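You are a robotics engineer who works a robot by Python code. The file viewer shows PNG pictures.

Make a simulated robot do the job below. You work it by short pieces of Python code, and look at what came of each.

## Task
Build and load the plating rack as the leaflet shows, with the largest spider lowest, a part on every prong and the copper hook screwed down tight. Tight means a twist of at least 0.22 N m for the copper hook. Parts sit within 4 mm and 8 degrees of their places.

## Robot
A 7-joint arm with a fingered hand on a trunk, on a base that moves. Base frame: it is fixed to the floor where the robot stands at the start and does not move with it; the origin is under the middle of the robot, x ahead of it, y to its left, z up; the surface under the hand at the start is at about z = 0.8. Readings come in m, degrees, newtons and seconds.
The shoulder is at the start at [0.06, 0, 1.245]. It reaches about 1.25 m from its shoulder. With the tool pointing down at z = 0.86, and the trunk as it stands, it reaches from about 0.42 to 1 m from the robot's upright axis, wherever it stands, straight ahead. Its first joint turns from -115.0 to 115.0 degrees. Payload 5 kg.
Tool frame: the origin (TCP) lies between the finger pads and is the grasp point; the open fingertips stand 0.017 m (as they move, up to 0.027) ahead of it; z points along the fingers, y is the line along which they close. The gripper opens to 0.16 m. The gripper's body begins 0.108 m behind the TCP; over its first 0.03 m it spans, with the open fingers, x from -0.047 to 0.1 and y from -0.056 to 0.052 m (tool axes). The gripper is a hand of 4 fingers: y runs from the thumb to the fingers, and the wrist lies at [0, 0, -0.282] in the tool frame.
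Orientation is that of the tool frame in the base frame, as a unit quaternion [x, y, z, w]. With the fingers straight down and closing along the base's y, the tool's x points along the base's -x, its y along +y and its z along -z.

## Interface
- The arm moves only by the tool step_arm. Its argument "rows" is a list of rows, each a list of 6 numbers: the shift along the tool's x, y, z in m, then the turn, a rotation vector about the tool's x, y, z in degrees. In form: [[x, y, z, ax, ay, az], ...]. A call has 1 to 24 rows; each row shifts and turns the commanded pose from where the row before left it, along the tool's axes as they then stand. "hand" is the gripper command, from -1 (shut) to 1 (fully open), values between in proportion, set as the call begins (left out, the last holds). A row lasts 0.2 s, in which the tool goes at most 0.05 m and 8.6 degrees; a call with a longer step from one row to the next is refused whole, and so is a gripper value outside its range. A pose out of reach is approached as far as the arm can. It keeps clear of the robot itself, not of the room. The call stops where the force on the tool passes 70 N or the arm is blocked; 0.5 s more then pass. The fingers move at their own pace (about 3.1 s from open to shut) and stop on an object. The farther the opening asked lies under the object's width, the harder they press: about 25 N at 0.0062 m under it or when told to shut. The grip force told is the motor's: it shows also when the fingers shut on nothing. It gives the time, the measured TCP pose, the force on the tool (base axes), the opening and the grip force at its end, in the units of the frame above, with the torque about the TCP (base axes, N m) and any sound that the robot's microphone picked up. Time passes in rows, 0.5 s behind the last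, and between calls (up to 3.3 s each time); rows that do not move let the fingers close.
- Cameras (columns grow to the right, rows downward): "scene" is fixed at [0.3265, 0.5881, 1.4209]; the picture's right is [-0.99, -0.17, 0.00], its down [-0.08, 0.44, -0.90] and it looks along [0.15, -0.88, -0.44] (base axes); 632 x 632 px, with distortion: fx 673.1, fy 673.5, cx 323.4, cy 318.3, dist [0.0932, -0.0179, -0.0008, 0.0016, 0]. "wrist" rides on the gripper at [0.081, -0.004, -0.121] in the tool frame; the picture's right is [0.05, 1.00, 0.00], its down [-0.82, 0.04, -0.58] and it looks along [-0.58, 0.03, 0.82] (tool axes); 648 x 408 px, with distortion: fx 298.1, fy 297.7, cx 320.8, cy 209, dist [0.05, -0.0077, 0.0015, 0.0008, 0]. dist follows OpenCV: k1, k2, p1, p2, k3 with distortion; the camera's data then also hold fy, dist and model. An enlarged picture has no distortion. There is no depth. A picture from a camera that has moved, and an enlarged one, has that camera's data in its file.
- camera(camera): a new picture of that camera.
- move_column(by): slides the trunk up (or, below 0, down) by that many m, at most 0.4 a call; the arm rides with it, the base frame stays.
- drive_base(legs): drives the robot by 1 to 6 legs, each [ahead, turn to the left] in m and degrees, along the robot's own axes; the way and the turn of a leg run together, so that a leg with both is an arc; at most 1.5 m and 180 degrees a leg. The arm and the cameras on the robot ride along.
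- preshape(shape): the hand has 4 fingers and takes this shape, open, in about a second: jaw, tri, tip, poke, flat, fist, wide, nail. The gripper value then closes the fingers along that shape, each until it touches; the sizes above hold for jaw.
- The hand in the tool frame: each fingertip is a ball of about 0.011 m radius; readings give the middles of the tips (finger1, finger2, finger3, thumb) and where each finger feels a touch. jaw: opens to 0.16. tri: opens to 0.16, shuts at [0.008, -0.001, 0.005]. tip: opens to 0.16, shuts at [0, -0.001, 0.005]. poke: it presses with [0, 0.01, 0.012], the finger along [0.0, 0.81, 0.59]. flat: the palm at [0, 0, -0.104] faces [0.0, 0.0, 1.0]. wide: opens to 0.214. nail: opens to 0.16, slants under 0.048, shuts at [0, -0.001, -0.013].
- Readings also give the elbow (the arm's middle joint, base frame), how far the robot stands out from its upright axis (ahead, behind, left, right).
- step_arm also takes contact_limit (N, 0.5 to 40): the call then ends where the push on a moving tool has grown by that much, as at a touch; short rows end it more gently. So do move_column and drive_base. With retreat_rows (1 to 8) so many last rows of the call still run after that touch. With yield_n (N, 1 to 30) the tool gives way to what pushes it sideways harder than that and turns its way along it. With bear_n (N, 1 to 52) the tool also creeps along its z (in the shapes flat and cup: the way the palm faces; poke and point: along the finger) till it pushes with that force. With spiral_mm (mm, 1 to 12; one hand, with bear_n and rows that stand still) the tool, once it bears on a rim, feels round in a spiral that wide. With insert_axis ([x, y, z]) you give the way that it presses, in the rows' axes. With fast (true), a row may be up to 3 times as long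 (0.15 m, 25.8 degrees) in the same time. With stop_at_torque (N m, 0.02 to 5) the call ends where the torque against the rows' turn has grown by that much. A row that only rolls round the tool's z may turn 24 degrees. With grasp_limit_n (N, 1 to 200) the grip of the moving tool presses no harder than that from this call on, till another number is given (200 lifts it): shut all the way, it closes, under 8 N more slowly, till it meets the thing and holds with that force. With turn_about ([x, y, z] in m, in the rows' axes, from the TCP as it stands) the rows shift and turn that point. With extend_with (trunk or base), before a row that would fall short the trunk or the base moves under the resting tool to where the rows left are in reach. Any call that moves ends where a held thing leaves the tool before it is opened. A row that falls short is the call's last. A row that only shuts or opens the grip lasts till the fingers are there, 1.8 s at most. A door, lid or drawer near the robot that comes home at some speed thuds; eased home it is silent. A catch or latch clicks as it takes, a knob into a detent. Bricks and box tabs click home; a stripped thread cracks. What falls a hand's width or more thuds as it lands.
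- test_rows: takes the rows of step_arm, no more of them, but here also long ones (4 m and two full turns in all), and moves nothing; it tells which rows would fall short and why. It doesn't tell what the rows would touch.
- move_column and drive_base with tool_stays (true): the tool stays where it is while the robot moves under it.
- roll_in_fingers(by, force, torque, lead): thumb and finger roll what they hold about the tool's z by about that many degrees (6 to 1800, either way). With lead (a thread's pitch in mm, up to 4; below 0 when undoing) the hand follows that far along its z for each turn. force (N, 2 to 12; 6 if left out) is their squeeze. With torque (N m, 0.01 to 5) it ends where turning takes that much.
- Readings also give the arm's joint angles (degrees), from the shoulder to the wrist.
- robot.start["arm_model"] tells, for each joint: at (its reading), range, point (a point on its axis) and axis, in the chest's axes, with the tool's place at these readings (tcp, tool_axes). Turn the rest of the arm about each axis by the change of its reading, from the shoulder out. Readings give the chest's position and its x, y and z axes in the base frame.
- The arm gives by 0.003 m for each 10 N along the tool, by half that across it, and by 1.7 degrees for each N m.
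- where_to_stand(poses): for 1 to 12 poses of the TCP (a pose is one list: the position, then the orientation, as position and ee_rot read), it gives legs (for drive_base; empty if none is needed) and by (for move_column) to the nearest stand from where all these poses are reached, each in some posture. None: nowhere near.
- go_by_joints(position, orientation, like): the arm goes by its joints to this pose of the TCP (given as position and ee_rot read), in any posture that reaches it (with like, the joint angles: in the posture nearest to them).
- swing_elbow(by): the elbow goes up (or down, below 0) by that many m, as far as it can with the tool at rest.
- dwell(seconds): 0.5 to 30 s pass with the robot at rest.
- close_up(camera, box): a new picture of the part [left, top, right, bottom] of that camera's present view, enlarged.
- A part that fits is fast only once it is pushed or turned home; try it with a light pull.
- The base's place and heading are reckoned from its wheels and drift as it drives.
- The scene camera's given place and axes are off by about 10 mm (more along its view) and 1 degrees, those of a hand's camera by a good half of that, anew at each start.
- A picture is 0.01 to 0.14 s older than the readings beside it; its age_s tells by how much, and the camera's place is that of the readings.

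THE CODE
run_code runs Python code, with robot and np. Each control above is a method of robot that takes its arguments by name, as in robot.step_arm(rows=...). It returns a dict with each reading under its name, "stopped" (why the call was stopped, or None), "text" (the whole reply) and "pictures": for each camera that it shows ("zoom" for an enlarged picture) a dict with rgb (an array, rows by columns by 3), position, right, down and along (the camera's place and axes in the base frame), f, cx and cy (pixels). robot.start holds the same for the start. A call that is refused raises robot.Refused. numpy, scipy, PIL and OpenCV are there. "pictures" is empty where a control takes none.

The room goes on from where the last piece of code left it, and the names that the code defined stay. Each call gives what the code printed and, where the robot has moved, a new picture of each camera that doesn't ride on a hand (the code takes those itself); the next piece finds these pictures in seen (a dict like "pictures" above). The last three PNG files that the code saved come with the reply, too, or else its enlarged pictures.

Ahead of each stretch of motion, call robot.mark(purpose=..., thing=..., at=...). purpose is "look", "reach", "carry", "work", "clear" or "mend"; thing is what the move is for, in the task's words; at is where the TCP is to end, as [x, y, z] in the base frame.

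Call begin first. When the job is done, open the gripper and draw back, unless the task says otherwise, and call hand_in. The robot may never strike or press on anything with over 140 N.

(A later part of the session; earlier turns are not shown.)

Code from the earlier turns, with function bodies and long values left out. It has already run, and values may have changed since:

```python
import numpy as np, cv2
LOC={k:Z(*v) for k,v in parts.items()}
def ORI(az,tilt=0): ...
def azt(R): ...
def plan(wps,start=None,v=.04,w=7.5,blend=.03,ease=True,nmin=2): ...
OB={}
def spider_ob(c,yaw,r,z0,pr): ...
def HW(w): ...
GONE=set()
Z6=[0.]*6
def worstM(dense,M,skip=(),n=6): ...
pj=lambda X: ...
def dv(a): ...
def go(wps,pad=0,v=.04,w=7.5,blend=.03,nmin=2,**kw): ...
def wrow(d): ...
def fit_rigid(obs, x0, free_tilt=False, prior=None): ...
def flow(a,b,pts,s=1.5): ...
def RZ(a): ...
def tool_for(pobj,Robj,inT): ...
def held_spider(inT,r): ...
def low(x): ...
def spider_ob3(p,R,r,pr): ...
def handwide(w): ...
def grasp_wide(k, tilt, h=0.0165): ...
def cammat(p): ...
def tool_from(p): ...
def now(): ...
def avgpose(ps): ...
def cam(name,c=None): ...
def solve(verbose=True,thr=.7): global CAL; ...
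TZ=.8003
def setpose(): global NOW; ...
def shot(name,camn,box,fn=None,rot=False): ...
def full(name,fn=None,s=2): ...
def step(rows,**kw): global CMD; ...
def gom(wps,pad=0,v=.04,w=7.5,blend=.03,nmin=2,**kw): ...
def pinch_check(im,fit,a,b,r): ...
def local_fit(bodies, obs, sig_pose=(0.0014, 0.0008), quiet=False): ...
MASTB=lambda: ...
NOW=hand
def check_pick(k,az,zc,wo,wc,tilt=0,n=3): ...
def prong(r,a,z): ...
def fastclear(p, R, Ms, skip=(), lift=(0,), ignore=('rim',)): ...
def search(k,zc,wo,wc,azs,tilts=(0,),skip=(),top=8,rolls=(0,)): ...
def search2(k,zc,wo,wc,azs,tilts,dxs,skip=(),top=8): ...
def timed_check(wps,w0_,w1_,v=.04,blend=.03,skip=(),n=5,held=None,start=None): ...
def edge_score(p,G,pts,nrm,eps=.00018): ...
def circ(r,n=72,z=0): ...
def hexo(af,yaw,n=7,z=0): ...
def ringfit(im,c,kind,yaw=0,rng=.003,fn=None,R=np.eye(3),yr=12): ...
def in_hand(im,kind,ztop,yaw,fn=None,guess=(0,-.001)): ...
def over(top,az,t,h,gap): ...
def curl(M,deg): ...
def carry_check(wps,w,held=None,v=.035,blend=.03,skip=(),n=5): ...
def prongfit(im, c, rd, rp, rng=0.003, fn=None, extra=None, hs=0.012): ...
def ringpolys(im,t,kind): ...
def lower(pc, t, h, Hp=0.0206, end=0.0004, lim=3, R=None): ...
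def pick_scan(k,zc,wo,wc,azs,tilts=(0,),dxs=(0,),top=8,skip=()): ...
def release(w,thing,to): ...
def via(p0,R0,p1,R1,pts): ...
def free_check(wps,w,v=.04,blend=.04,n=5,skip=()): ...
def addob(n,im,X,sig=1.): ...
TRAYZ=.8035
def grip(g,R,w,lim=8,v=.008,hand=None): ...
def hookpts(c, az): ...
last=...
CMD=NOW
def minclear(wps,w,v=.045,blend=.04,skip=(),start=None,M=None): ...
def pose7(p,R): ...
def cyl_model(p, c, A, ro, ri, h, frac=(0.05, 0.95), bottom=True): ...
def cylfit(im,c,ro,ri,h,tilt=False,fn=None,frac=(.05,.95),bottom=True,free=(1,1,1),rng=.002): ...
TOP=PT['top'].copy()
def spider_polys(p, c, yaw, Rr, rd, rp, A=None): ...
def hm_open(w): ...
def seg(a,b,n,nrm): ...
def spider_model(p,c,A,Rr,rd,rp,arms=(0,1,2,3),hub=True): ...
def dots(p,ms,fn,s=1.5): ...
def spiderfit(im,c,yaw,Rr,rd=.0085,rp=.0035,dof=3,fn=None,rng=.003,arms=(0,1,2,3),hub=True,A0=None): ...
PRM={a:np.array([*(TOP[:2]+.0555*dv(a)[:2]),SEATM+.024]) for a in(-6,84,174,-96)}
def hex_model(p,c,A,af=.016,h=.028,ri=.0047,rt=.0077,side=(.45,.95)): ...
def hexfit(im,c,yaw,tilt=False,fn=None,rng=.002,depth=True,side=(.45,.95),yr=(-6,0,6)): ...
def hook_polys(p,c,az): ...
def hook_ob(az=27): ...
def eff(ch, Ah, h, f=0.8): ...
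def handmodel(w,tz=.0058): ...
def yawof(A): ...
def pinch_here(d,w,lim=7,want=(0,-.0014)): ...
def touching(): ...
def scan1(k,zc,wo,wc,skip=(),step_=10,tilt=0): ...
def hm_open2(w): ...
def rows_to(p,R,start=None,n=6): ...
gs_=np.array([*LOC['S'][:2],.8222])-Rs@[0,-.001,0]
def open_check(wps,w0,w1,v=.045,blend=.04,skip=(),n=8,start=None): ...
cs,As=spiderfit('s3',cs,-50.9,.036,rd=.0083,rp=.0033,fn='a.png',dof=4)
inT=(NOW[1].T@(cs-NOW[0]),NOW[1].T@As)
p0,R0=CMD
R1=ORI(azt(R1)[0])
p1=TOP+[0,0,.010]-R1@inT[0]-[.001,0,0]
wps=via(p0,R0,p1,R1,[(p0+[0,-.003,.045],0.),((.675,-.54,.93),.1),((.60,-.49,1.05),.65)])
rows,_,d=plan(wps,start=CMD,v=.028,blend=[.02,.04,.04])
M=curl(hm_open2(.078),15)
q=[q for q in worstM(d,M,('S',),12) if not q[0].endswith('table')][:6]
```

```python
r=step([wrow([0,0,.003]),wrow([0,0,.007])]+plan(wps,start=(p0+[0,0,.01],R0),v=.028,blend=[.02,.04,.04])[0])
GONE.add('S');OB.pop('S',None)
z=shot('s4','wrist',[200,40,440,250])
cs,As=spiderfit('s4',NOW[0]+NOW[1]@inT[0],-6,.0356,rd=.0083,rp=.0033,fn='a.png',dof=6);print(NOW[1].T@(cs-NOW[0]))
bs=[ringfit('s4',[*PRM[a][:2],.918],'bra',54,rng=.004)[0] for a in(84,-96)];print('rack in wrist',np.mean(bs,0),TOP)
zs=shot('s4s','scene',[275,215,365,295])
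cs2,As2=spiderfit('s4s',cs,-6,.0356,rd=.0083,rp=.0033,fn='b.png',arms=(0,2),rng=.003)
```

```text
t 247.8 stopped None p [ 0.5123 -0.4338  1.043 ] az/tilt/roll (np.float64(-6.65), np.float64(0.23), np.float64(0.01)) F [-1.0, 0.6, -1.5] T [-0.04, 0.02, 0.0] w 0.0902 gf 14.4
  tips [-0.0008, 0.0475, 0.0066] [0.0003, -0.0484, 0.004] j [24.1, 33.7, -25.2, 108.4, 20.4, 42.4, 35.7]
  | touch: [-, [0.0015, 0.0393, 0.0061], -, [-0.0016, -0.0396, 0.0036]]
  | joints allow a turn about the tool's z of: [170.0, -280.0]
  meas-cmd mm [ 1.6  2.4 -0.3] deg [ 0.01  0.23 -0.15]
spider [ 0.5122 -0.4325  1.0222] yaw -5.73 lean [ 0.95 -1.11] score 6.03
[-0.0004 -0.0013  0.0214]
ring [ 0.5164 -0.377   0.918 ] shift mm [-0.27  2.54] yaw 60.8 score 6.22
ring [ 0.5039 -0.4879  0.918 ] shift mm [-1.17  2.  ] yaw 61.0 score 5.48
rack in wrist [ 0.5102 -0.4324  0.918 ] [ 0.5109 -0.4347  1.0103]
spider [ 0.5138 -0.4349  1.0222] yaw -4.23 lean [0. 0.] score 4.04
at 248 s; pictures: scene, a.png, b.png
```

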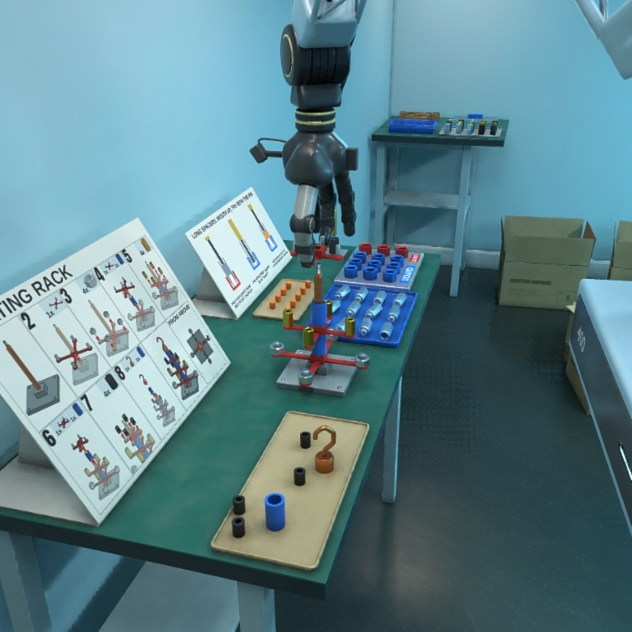

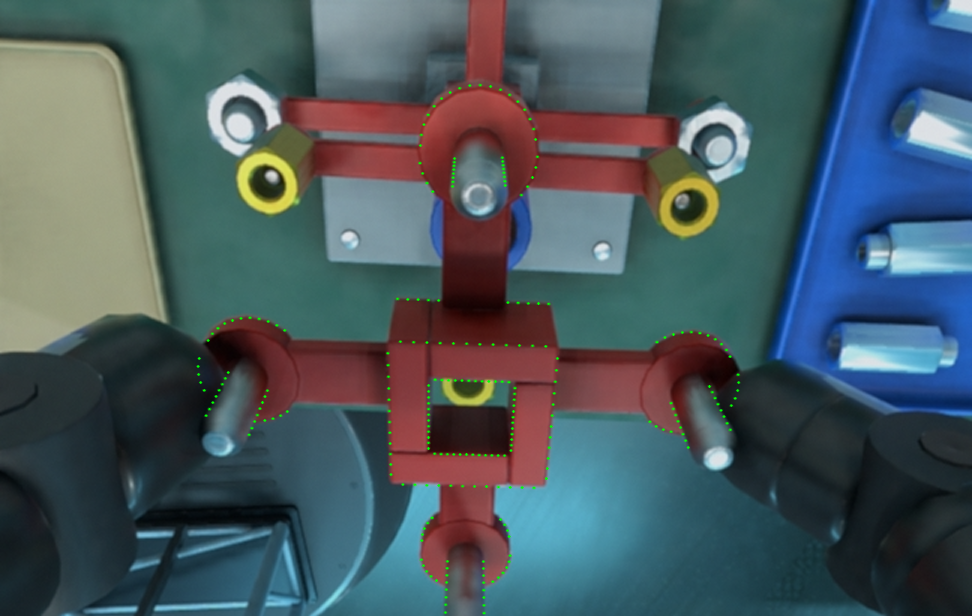

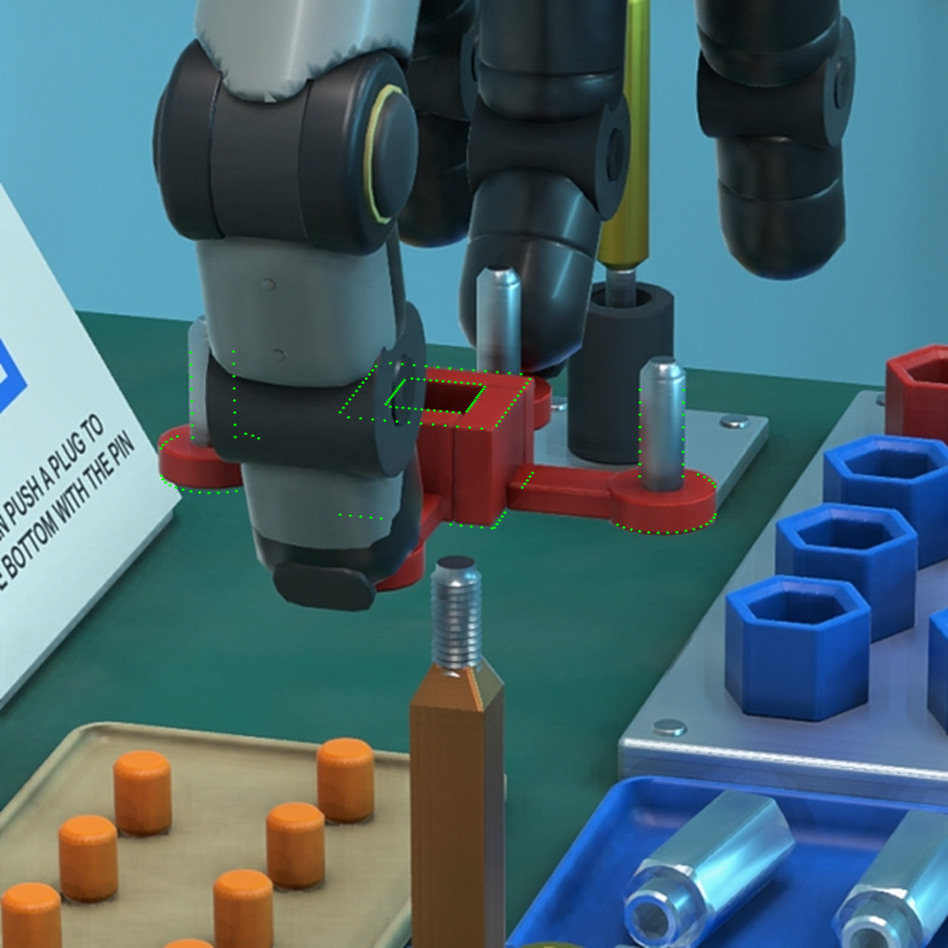

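```python
rows=[wrow([-.0018,0,-.002]),wrow([-.0008,0,-.004])]+[wrow([0,0,-.005])]*13+[wrow([0,0,-d]) for d in(.004,.003,.002,.0015,.001)]+[Z6,Z6]
r=step(rows,contact_limit=4)
z=shot('s5','wrist',[200,40,440,250])
cs,As=spiderfit('s5',NOW[0]+NOW[1]@[-.0004,-.0013,.0214],-6,.0356,rd=.0083,rp=.0033,fn='a.png',dof=6,arms=(0,1,3));print(NOW[1].T@(cs-NOW[0]))
zs=shot('s5s','scene',[270,245,370,355],'b.png')
```

```text
t 251.7 stopped stopped in row 17: the force on the tool changed by as much as was asked; the commanded pose now lies on the row's line, as far along as the tool got p [ 0.5095 -0.4351  0.9699] az/tilt/roll (np.float64(-6.65), np.float64(0.23), np.float64(0.01)) F [1.4, 2.2, -2.4] T [-0.03, -0.02, 0.01] w 0.0896 gf 14.0
  tips [-0.0004, 0.046, 0.0063] [0.0003, -0.0498, 0.0044] j [27.0, 39.6, -21.9, 109.4, 23.8, 35.7, 32.7]
  | touch: [-, [0.0008, 0.0388, 0.0063], -, [0.0004, -0.0399, 0.0053]]
  | joints allow a turn about the tool's z of: [170.0, -280.0]
  | stopped in row 17: the force on the tool changed by as much as was asked; the commanded pose now lies on the row's line, as far along as the tool got
spider [ 0.5101 -0.4334  0.9488] yaw -5.65 lean [-0.2  -0.71] score 5.1
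[ 0.0001 -0.0019  0.0212]
at 252 s; pictures: scene, a.png, b.png
```

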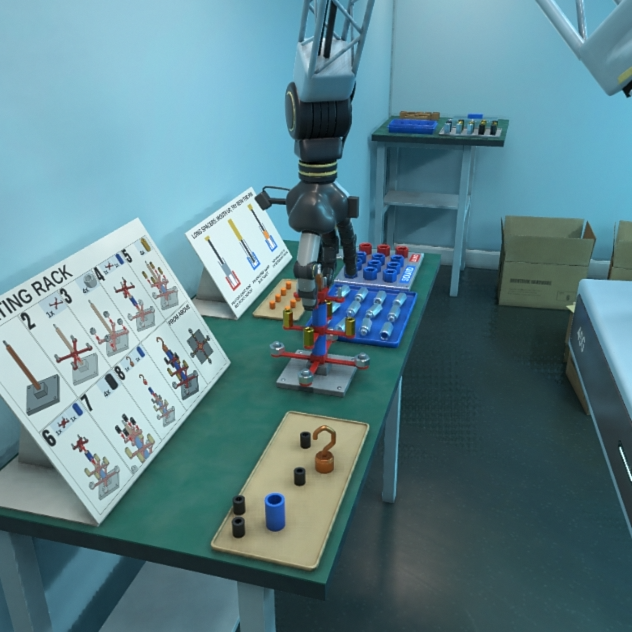

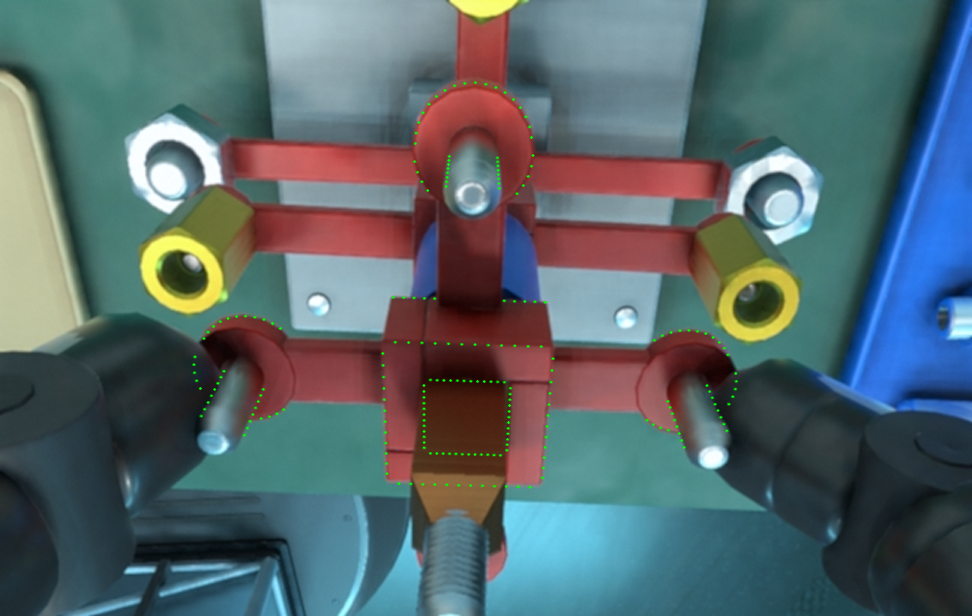

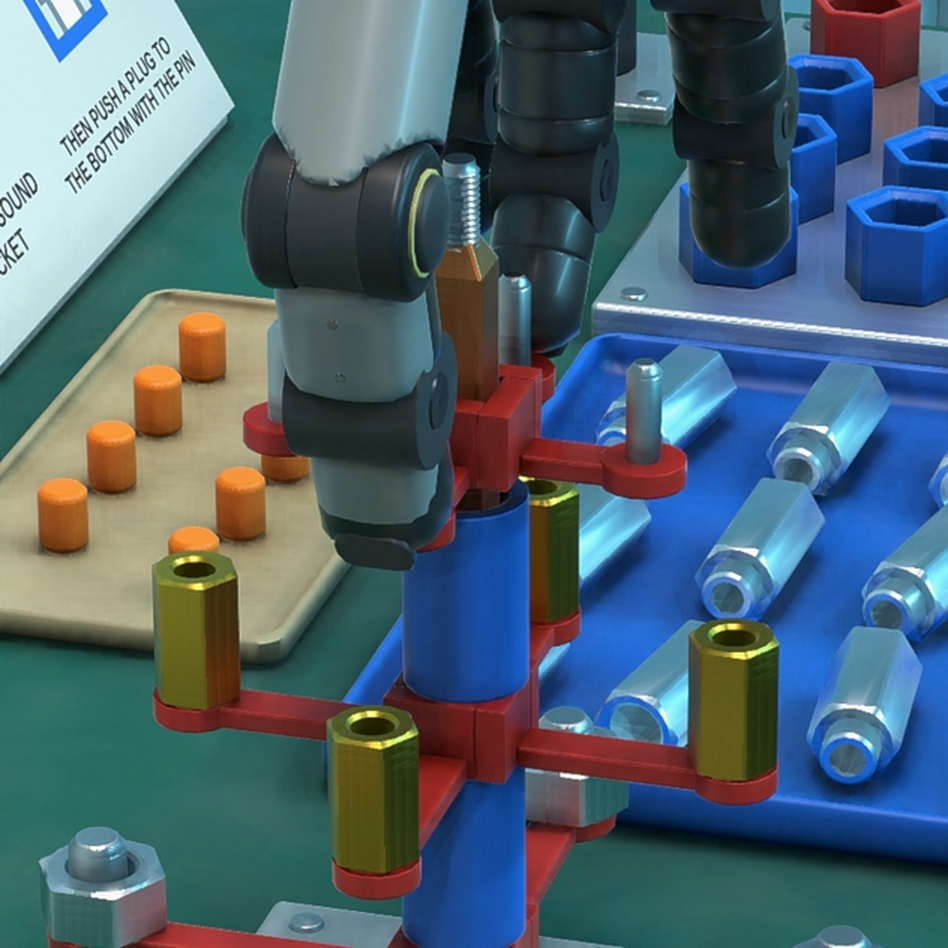

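```python
r=step([wrow([.0004,.0007,-.001]),wrow([0,0,-.003]),wrow([0,0,-.002]),wrow([0,0,-.0015]),wrow([0,0,-.001]),Z6,Z6],contact_limit=5)
z=shot('s6','wrist',[200,40,440,250])
cs,As=spiderfit('s6',NOW[0]+NOW[1]@[0,-.0015,.0214],-6,.0356,rd=.0083,rp=.0033,dof=6,arms=(0,1,3));print(NOW[1].T@(cs-NOW[0]))
zs=shot('s6s','scene',[270,245,370,355],'b.png')
SEATS=.9422;RS=.0356
OB['Sr']=spider_ob(TOP,-6,RS,SEATS,.0033)
PRS={a:np.array([*(TOP[:2]+RS*dv(a)[:2]),SEATS+.024]) for a in(-6,84,174,-96)}
for a in PRS:
    out=[]
    for off in(-60,-45,-30,-15,0,15,30,45,135,150,165,180,195,210,225):
        R=ORI(a+off);g=PRS[a]+[0,0,-.0045]-R@[0,-.001,.005]
        q=min((worstM(([g,g+[0,0,.02],g+[0,0,.04]],[R]*3),M,(),1)[0] for M in(curl(handmodel(.013),15),handmodel(.024))),key=lambda x:x[1])
        out.append((off,q))
    print(a,out);break
```

```text
t 253.2 stopped None p [ 0.5098 -0.4353  0.9637] az/tilt/roll (np.float64(-6.65), np.float64(0.23), np.float64(0.01)) F [-0.9, 0.2, 1.9] T [-0.04, 0.03, -0.01] w 0.0898 gf 13.7
  tips [-0.0004, 0.046, 0.0063] [0.0003, -0.0498, 0.0044] j [27.2, 40.3, -21.5, 109.4, 24.2, 35.0, 32.5]
  | mean force: [0.32, 0.88, 1.72]
  | touch: [-, [0.0011, 0.039, 0.0056], -, [-0.0009, -0.0395, 0.0043]]
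  | joints allow a turn about the tool's z of: [170.0, -280.0]
  meas-cmd mm [-0.4 -0.7  2.1] deg [0.   0.04 0.02]
spider [ 0.5101 -0.4333  0.9425] yaw -5.59 lean [ 0.16 -0.68] score 5.13
[-0.0001 -0.0018  0.0209]
-6 [(-60, ('f2-Sr', -3.7)), (-45, ('th-Sr', 2.2)), (-30, ('th-Sr', 2.2)), (-15, ('th-Sr', 2.2)), (0, ('th-Sr', 2.2)), (15, ('th-Sr', 2.2)), (30, ('th-Sr', 2.2)), (45, ('th-Sr', 0.7)), (135, ('th-Sr', 0.7)), (150, ('th-Sr', 2.2)), (165, ('th-Sr', 2.2)), (180, ('th-Sr', 2.2)), (195, ('th-Sr', 2.2)), (210, ('th-Sr', 2.2)), (225, ('th-Sr', 2.2))]
at 253 s; pictures: scene, b.png
```

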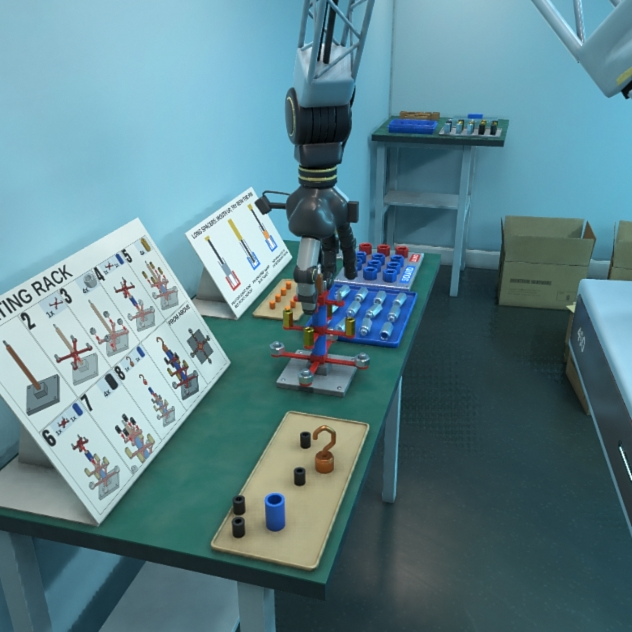

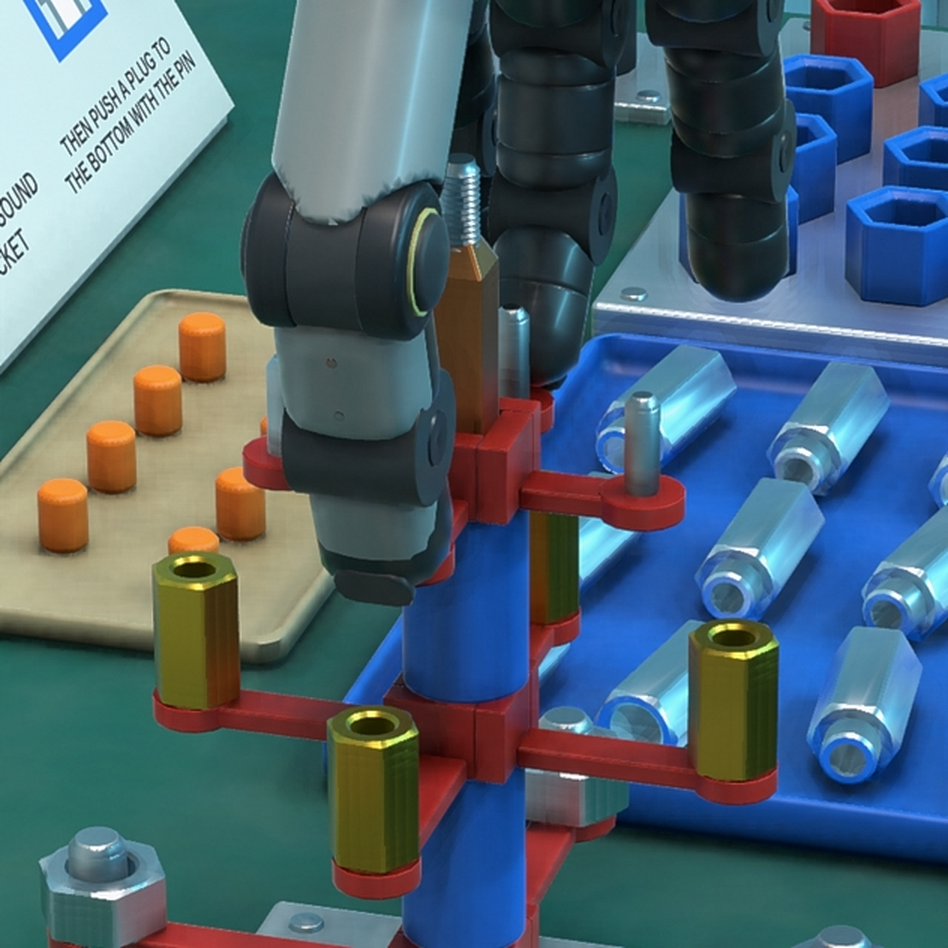

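```python
release(.090,'small spider',NOW[0]+[0,0,.04])
p0,R0=CMD
R1=ORI(-25);p1=np.array([*LOC['blk1'][:2],.858])-R1@[0,-.0014,0]
w1=[(p0+[0,0,.036],R0),(np.array([.445,-.425,1.003]),R0)]
rows,_,d=plan(w1,start=CMD,v=.035,blend=.02);q1=worstM(d,hm_open2(.09),('Sr',),4);print(q1)
w2=via(w1[-1][0],R0,p1,R1,[((.44,-.33,1.0),0.5),((.49,-.235,.91),1.)])
rows2=open_check(w2,.09,.024,v=.036,blend=[.04,.03],start=w1[-1])
print(worstM(([p1-[0,0,z] for z in(0,.02,.0355)],[R1]*3),handmodel(.024),('blk1','rim'),5))
```

```text
t 254.2 stopped None p [ 0.5097 -0.4353  0.9627] az/tilt/roll (np.float64(-6.65), np.float64(0.22), np.float64(0.13)) F [-0.8, -4.3, -0.5] T [-0.03, 0.0, 0.01] w 0.0926 gf 14.1
  tips [-0.0001, 0.0438, 0.0067] [0.0004, -0.0594, 0.0047] j [27.3, 40.3, -21.6, 109.4, 24.2, 34.9, 32.5]
  | mean force: [-0.46, -0.28, 0.94]
  | touch: [-, [0.0003, 0.0368, 0.0062], -, -]
  | joints allow a turn about the tool's z of: [170.0, -280.0]
  meas-cmd mm [-0.5 -0.7  1.1] deg [-0.11  0.05  0.02]
[('th-b84', 25.0), ('f2-b-96', 25.1), ('th-Mr', 33.5), ('f2-Mr', 33.6)]
10 [('f1-Sr', 18.8), ('th-blk1', 21.4), ('f2-blk1', 22.2), ('th-hook', 28.1), ('f1-b174', 33.4), ('f1-n84', 34.2), ('f1-b84', 34.8), ('f1-Mr', 36.5)]
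[('th-table', 3.0), ('f2-table', 4.0), ('f1-mast', 22.8), ('f1-table', 24.0), ('f3-table', 24.0)]
at 254 s; pictures: scene
```

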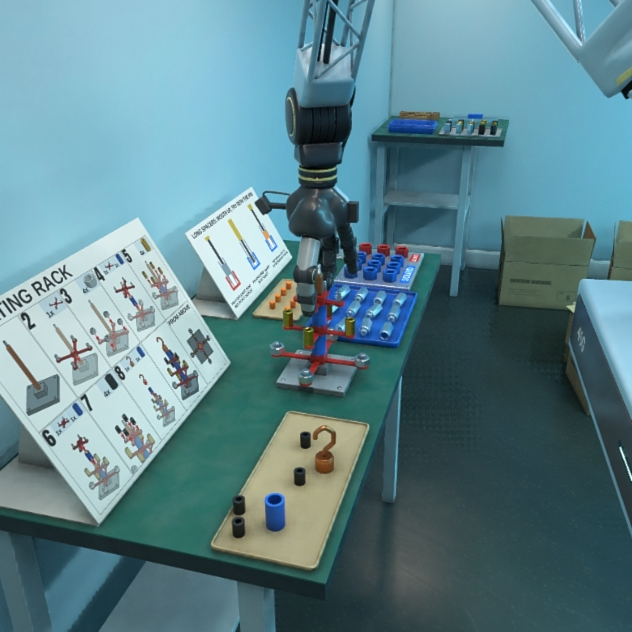

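```python
r=step([Z6]*2,hand=HW(.098));print(last['fingertips'],last['gripper_force'])
z=shot('s7','wrist',[200,40,440,250])
cs,As=spiderfit('s7',cs,-6,.0356,rd=.0083,rp=.0033,dof=6,arms=(0,1,3),fn='a.png');print(NOW[1].T@(cs-NOW[0]))
```

```text
t 256.3 stopped None p [ 0.5096 -0.4351  0.9625] az/tilt/roll (np.float64(-6.65), np.float64(0.23), np.float64(0.01)) F [0.1, 0.9, 0.1] T [0.02, 0.01, -0.01] w 0.0995 gf 0.0
  tips [0.0002, 0.0601, 0.0064] [0.0003, -0.0636, 0.004] j [27.4, 40.3, -21.5, 109.3, 24.2, 35.0, 32.4]
  | mean force: [-0.2, -1.55, 0.22]
  | joints allow a turn about the tool's z of: [170.0, -280.0]
  meas-cmd mm [-0.6 -0.5  0.9] deg [0.   0.04 0.02]
[[0.0301, 0.1241, -0.0147], [0.0002, 0.0601, 0.0064], [-0.0291, 0.1248, -0.0158], [0.0003, -0.0636, 0.004]] 0.0
spider [ 0.5103 -0.432   0.9441] yaw -5.88 lean [ 0.4  -0.07] score 5.47
[ 0.001  -0.0038  0.0189]
at 256 s; pictures: scene, a.png
```

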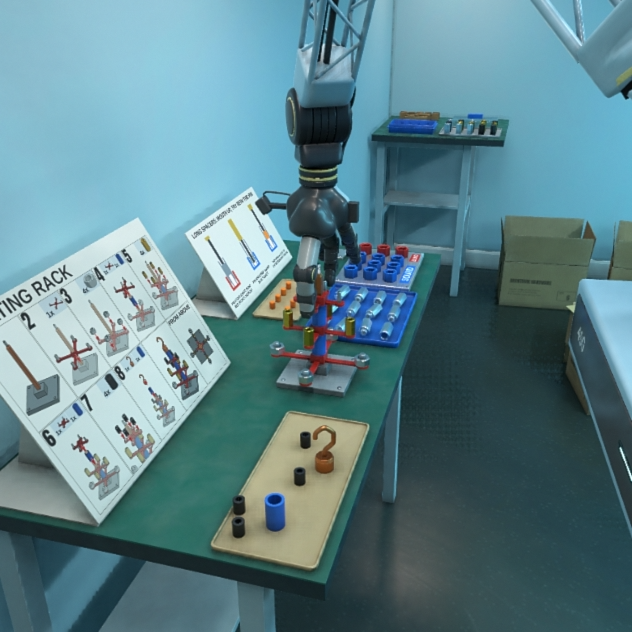

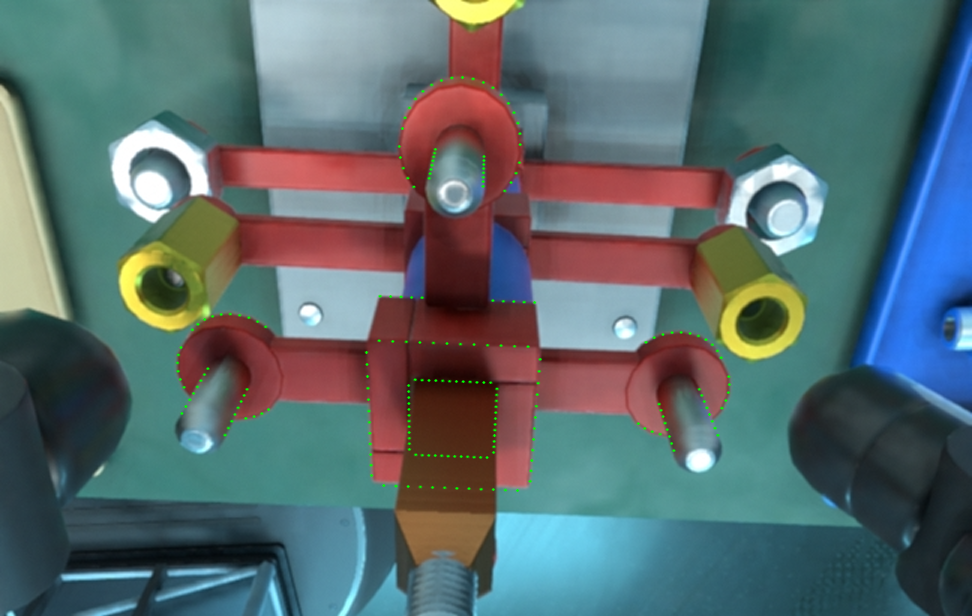

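```python
zs=shot('chk','scene',[260,260,380,400],'b.png')
a=cv2.cvtColor(cam('r1t')['rgb'],cv2.COLOR_RGB2GRAY).astype(np.float32);b=cv2.cvtColor(cam('chk')['rgb'],cv2.COLOR_RGB2GRAY).astype(np.float32)
for nm,(x0,y0,x1,y1) in dict(plate=(100,520,440,630),nutL=(80,350,170,450),nutR=(460,405,550,500),nutF=(205,480,295,580)).items():
    print(nm,np.round(cv2.phaseCorrelate(a[y0:y1,x0:x1].copy(),b[y0:y1,x0:x1].copy())[0],2))
r=step(plan(w1,start=CMD,v=.035,blend=.02)[0])
robot.mark(purpose='reach',thing='first black bush',at=[float(p1[0]),float(p1[1]),.8225])
r=go(w2,v=.036,blend=[.04,.03],hand=HW(.025))
z=shot('k1a','wrist',[230,70,410,220])
c,A=cylfit('k1a',[*LOC['blk1'][:2],TRAYZ+.020],.0079,0,.02,fn='a.png',rng=.003);print(NOW[1].T@(c-NOW[0]))
```

```text
plate [-0.01  0.01]
nutL [-0.05  0.09]
nutR [ 0.03 -0.06]
nutF [-0.05  0.03]
t 257.7 stopped None p [ 0.4427 -0.4249  1.003 ] az/tilt/roll (np.float64(-6.77), np.float64(-0.13), np.float64(0.34)) F [0.3, -0.7, -0.3] T [0.03, -0.01, 0.0] w 0.099 gf 0.0
  tips [0.0002, 0.0601, 0.0064] [0.0002, -0.0624, 0.004] j [28.8, 32.7, -23.3, 117.4, 22.5, 33.9, 29.0]
  | joints allow a turn about the tool's z of: [180.0, -280.0]
  meas-cmd mm [-2.3  0.1  0. ] deg [-0.36 -0.28 -0.09]
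t 260.2 stopped None p [ 0.4916 -0.2262  0.8579] az/tilt/roll (np.float64(-24.96), np.float64(-0.25), np.float64(0.06)) F [0.1, 0.6, 0.0] T [-0.08, 0.01, -0.02] w 0.0254 gf 0.0
  tips [0.0001, 0.0207, 0.0055] [-0.0002, -0.0268, 0.004] j [17.5, 42.8, -11.6, 128.3, 40.6, 12.0, 48.9]
  | joints allow a turn about the tool's z of: [150.0, -330.0]
  meas-cmd mm [-1.1  0.7 -0.1] deg [-0.16 -0.2   0.04]
cyl [ 0.4924 -0.2224  0.8233] x [2.55 1.92 1.09] axis [0. 0.] score 5.5
[-0.001  -0.0044  0.0342]
at 260 s; pictures: scene, b.png, a.png
```

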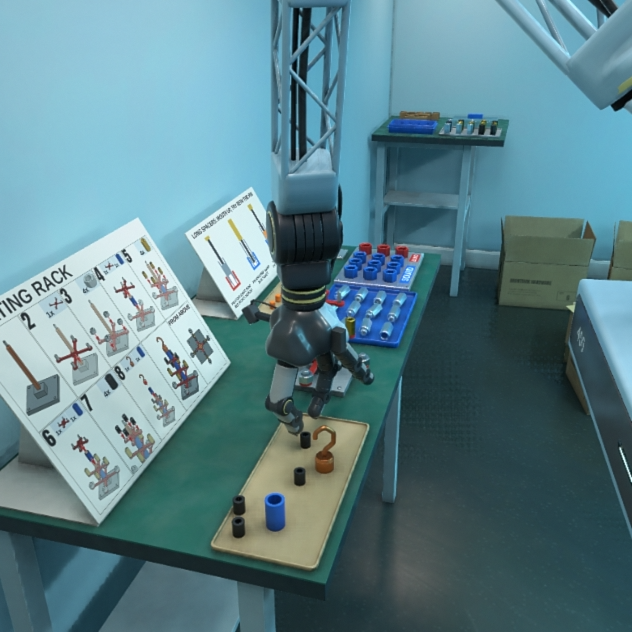

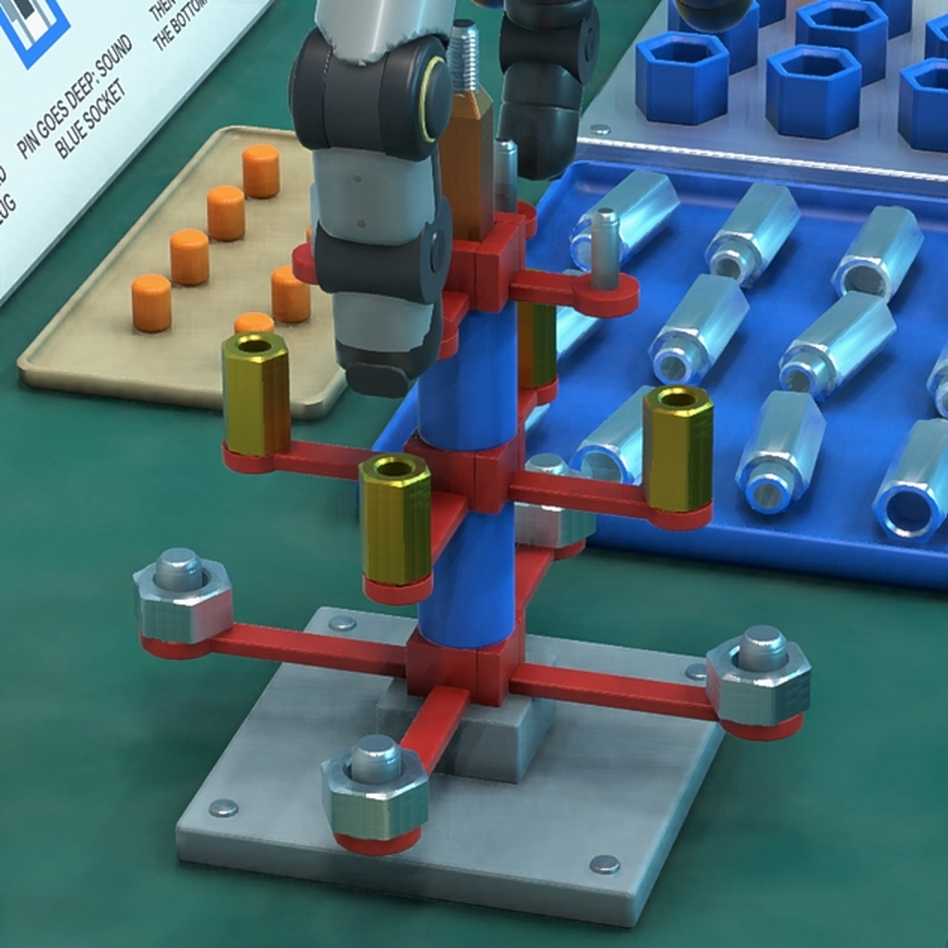

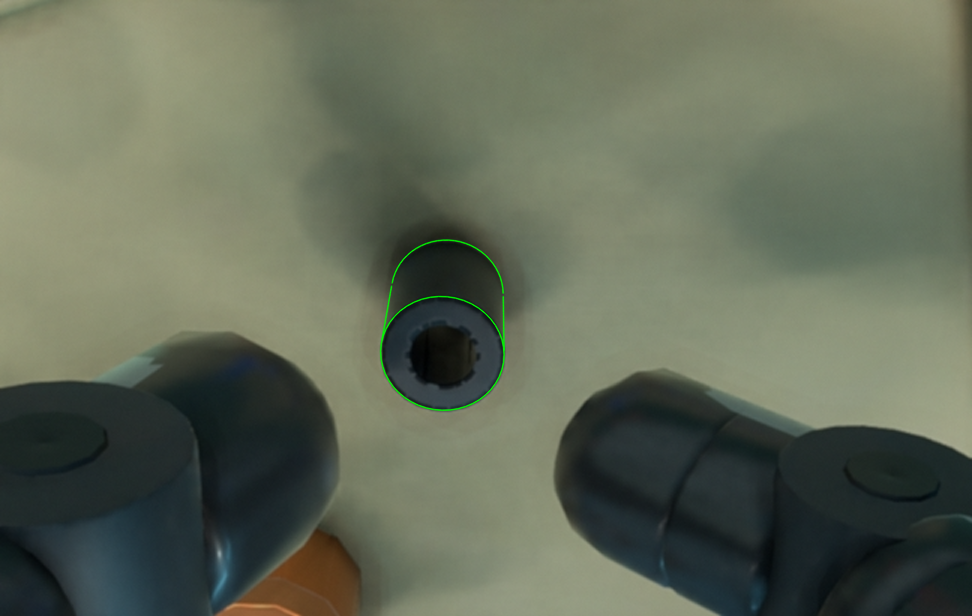

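```python
heldk=[[0,-.0013,.005,.008],[0,-.0013,.012,.008]];tk0=np.array([0,-.0011,-.0005])
def blk_down(name,c,az):
    R=ORI(az);g=np.array([c[0],c[1],.8232])-R@[0,-.0016,0]
    r=gom([(g+[0,0,.02],R),(g,R)],v=.014,blend=.008)
    shot(name,'wrist',[250,100,390,230])
    c,A=cylfit(name,c,.0079,0,.02,fn='c.png');d=NOW[1].T@(c-NOW[0]);print(d);return c,d
def blk_look(name,a,tk):
    shot(name,'wrist',[250,80,390,230])
    ck,Ak=cylfit(name,NOW[0]+NOW[1]@tk,.0079,.0043,.02,fn='a.png',frac=(.6,.95),free=(1,1,0),rng=.0016);print('  in tool',NOW[1].T@(ck-NOW[0]))
    pc=prongfit(name,PRS[a]-[0,0,.020],.0083,.0033,fn='b.png',rng=.004);print(ck-[0,0,.02]-pc);return ck,pc
c,d=blk_down('k1b',c,-25)
p1,R1=over(PRS[-6],-8,tk0,.020,.018);g,R=CMD
wps=via(g,R,p1,R1,[(g+[0,0,.07],0.),((.565,-.27,1.0),1.),((.585,-.34,1.008),1.),((.583,-.435,1.005),1.)])
rows,_,dd=plan(wps,start=(g,R),v=.038,blend=[.03,.05,.03,.02]);M=curl(handmodel(.013),15);M['held']=np.array(heldk)
q=[q for q in worstM(dd,M,('blk1','rim'),10) if not q[0].endswith('table')][:5];print(len(rows),q)
```

```text
t 261.4 stopped None p [ 0.4917 -0.224   0.8228] az/tilt/roll (np.float64(-24.96), np.float64(0.14), np.float64(-0.09)) F [-0.2, -0.5, 0.5] T [-0.02, 0.04, -0.01] w 0.0247 gf 0.1
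  tips [0.0004, 0.0214, 0.0061] [-0.0002, -0.0268, 0.004] j [20.0, 46.8, -8.2, 126.9, 41.8, 9.1, 47.7]
  | joints allow a turn about the tool's z of: [150.0, -330.0]
  meas-cmd mm [-1.3 -0.1 -0.9] deg [-0.04 -0.19  0.06]
cyl [ 0.4916 -0.2234  0.8227] x [-1.26 -0.06  0.66] axis [0. 0.] score 5.76
[-0.0003 -0.0007  0.0008]
12 [('f3-mast', 11.2), ('f1-b84', 14.7), ('held-Sr', 17.5), ('held-mast', 20.1), ('th-mast', 21.0)]
at 261 s; pictures: scene, c.png
```

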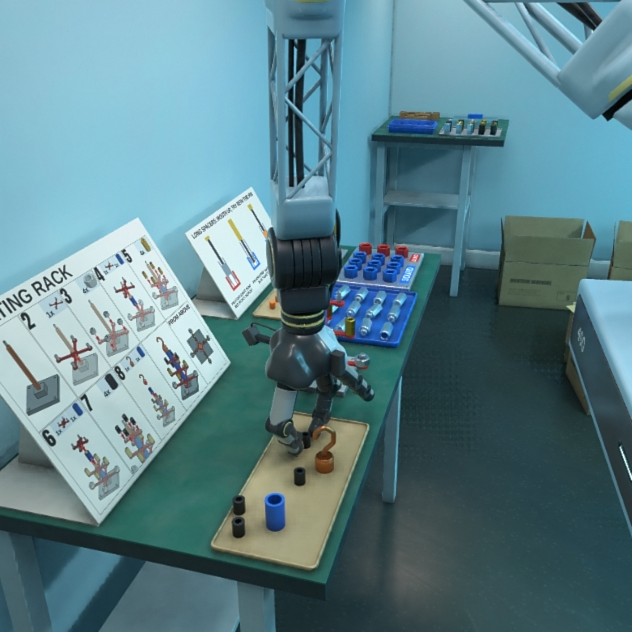

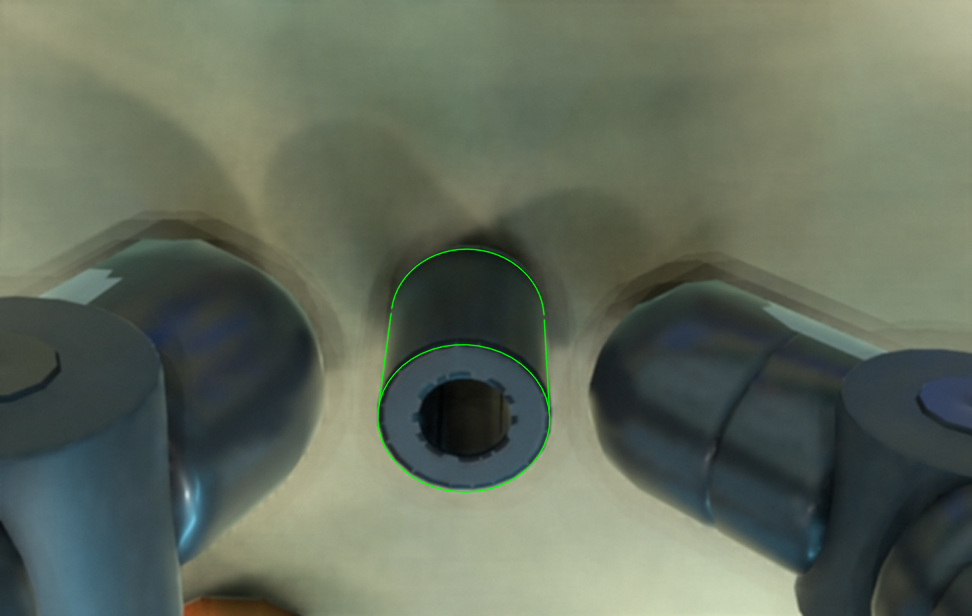

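```python
robot.mark(purpose='carry',thing='first black bush',at=[float(v) for v in p1-[0,0,.038]])
r=pinch_here(d,.004)
if last['grip_width']>.009 and last['gripper_force']>3:
    wps=via(g,R,p1,R1,[(g+[0,0,.07],0.),((.572,-.26,1.0),1.),((.592,-.33,1.008),1.),((.588,-.435,1.005),1.)])
    r=go(wps,v=.038,blend=[.03,.05,.03,.02])
    GONE.add('blk1');OB.pop('blk1',None)
    ck,pc=blk_look('k1c',-6,np.array([0,-.0011,d[2]-.0005]))
```

```text
t 263.5 stopped None p [ 0.4912 -0.2242  0.8225] az/tilt/roll (np.float64(-24.96), np.float64(0.02), np.float64(-0.11)) F [-0.3, -0.4, -0.4] T [-0.02, -0.03, 0.01] w 0.012 gf 7.3
  tips [-0.0004, 0.0153, 0.0063] [-0.0005, -0.0194, 0.0036] j [20.2, 46.8, -8.1, 127.0, 41.8, 8.9, 47.6]
  | touch: [-, [-0.0006, 0.0061, 0.0048], -, [0.0008, -0.0075, 0.0042]]
  | joints allow a turn about the tool's z of: [150.0, -330.0]
  meas-cmd mm [-1.2  0.3 -1.2] deg [-0.06 -0.3   0.06]
t 266.5 stopped None p [ 0.5432 -0.4401  1.0033] az/tilt/roll (np.float64(-8.15), np.float64(-0.22), np.float64(-0.13)) F [-0.7, -1.1, -0.9] T [0.01, 0.0, 0.01] w 0.012 gf 6.7
  tips [-0.0004, 0.0153, 0.0063] [-0.0005, -0.0194, 0.0036] j [23.7, 39.1, -24.7, 105.0, 24.1, 40.8, 36.1]
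  | touch: [-, [-0.0002, 0.0065, 0.0063], -, [-0.0006, -0.0071, 0.0027]]
  | joints allow a turn about the tool's z of: [170.0, -280.0]
  meas-cmd mm [-3.  -0.6 -0.4] deg [ 0.1  -0.24 -0.15]
cyl [ 0.5434 -0.4384  1.0039] x [0.72 0.42 1.1 ] axis [0. 0.] score 5.57
  in tool [-0.0004 -0.0018  0.0001]
prong [ 0.5441 -0.4359  0.9462] shift mm [-2.25  2.48] score 5.13
[-0.0006 -0.0025  0.0377]
at 267 s; pictures: scene, a.png, b.png
```

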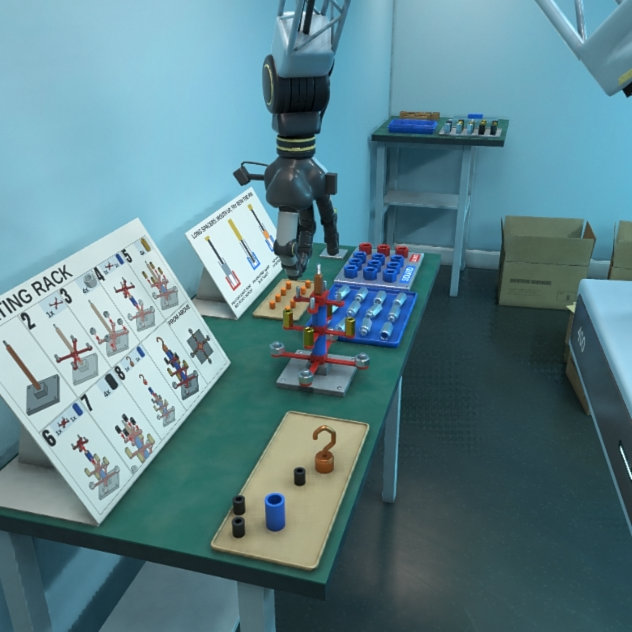

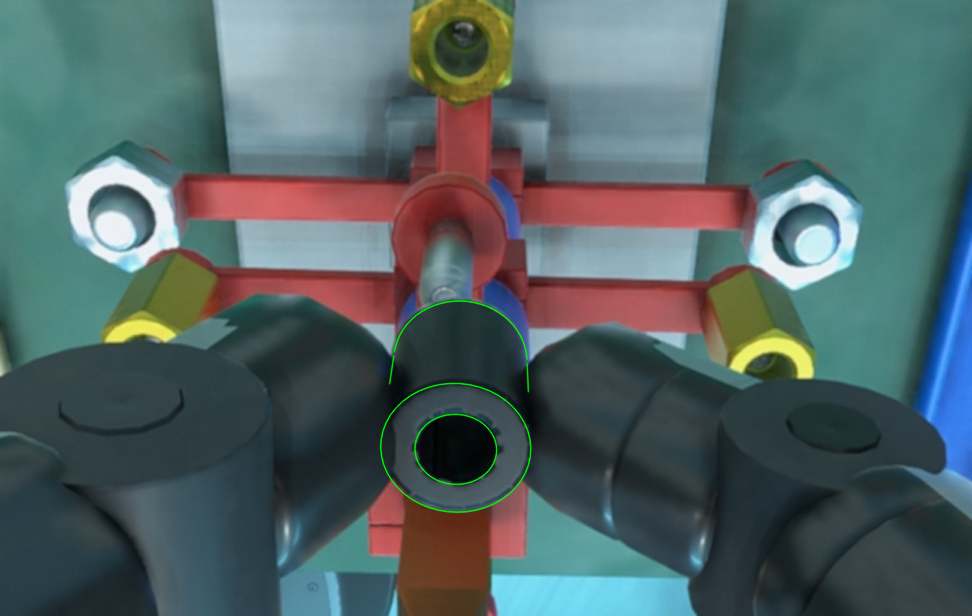

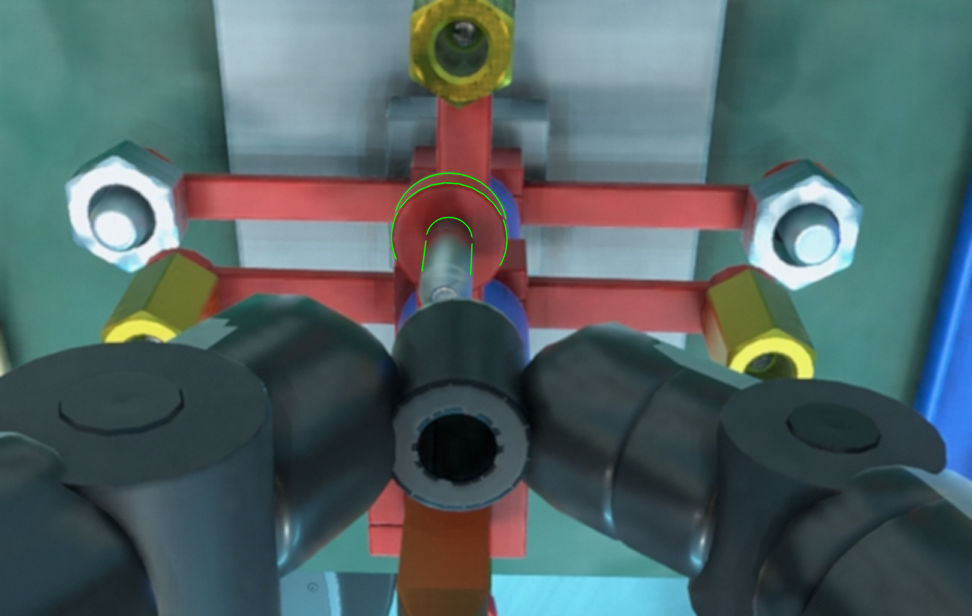

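```python
tk=NOW[1].T@(ck-NOW[0])+[0,.0002,0]
r=lower(pc,tk,.020,Hp=.020,end=-.0003,lim=3)
z=shot('k1e','wrist',[250,100,390,230],'a.png')
zs=shot('k1u','scene',[270,245,350,325],'c.png')
```

```text
t 269.1 stopped None p [ 0.5465 -0.4369  0.9661] az/tilt/roll (np.float64(-8.02), np.float64(-0.11), np.float64(-0.01)) F [0.0, 0.2, -0.6] T [-0.02, -0.01, -0.01] w 0.012 gf 7.0
  tips [-0.0004, 0.0153, 0.0063] [-0.0005, -0.0194, 0.0036] j [24.6, 42.1, -23.0, 105.2, 25.6, 37.6, 35.2]
  | mean force: [-0.15, -0.22, -0.24]
  | touch: [-, [0.0001, 0.0062, 0.0057], -, [-0.0002, -0.008, 0.0043]]
  | joints allow a turn about the tool's z of: [170.0, -280.0]
  meas-cmd mm [-0.1 -0.1  0.4] deg [-0.01 -0.11 -0.02]
at 269 s; pictures: scene, a.png, c.png
```

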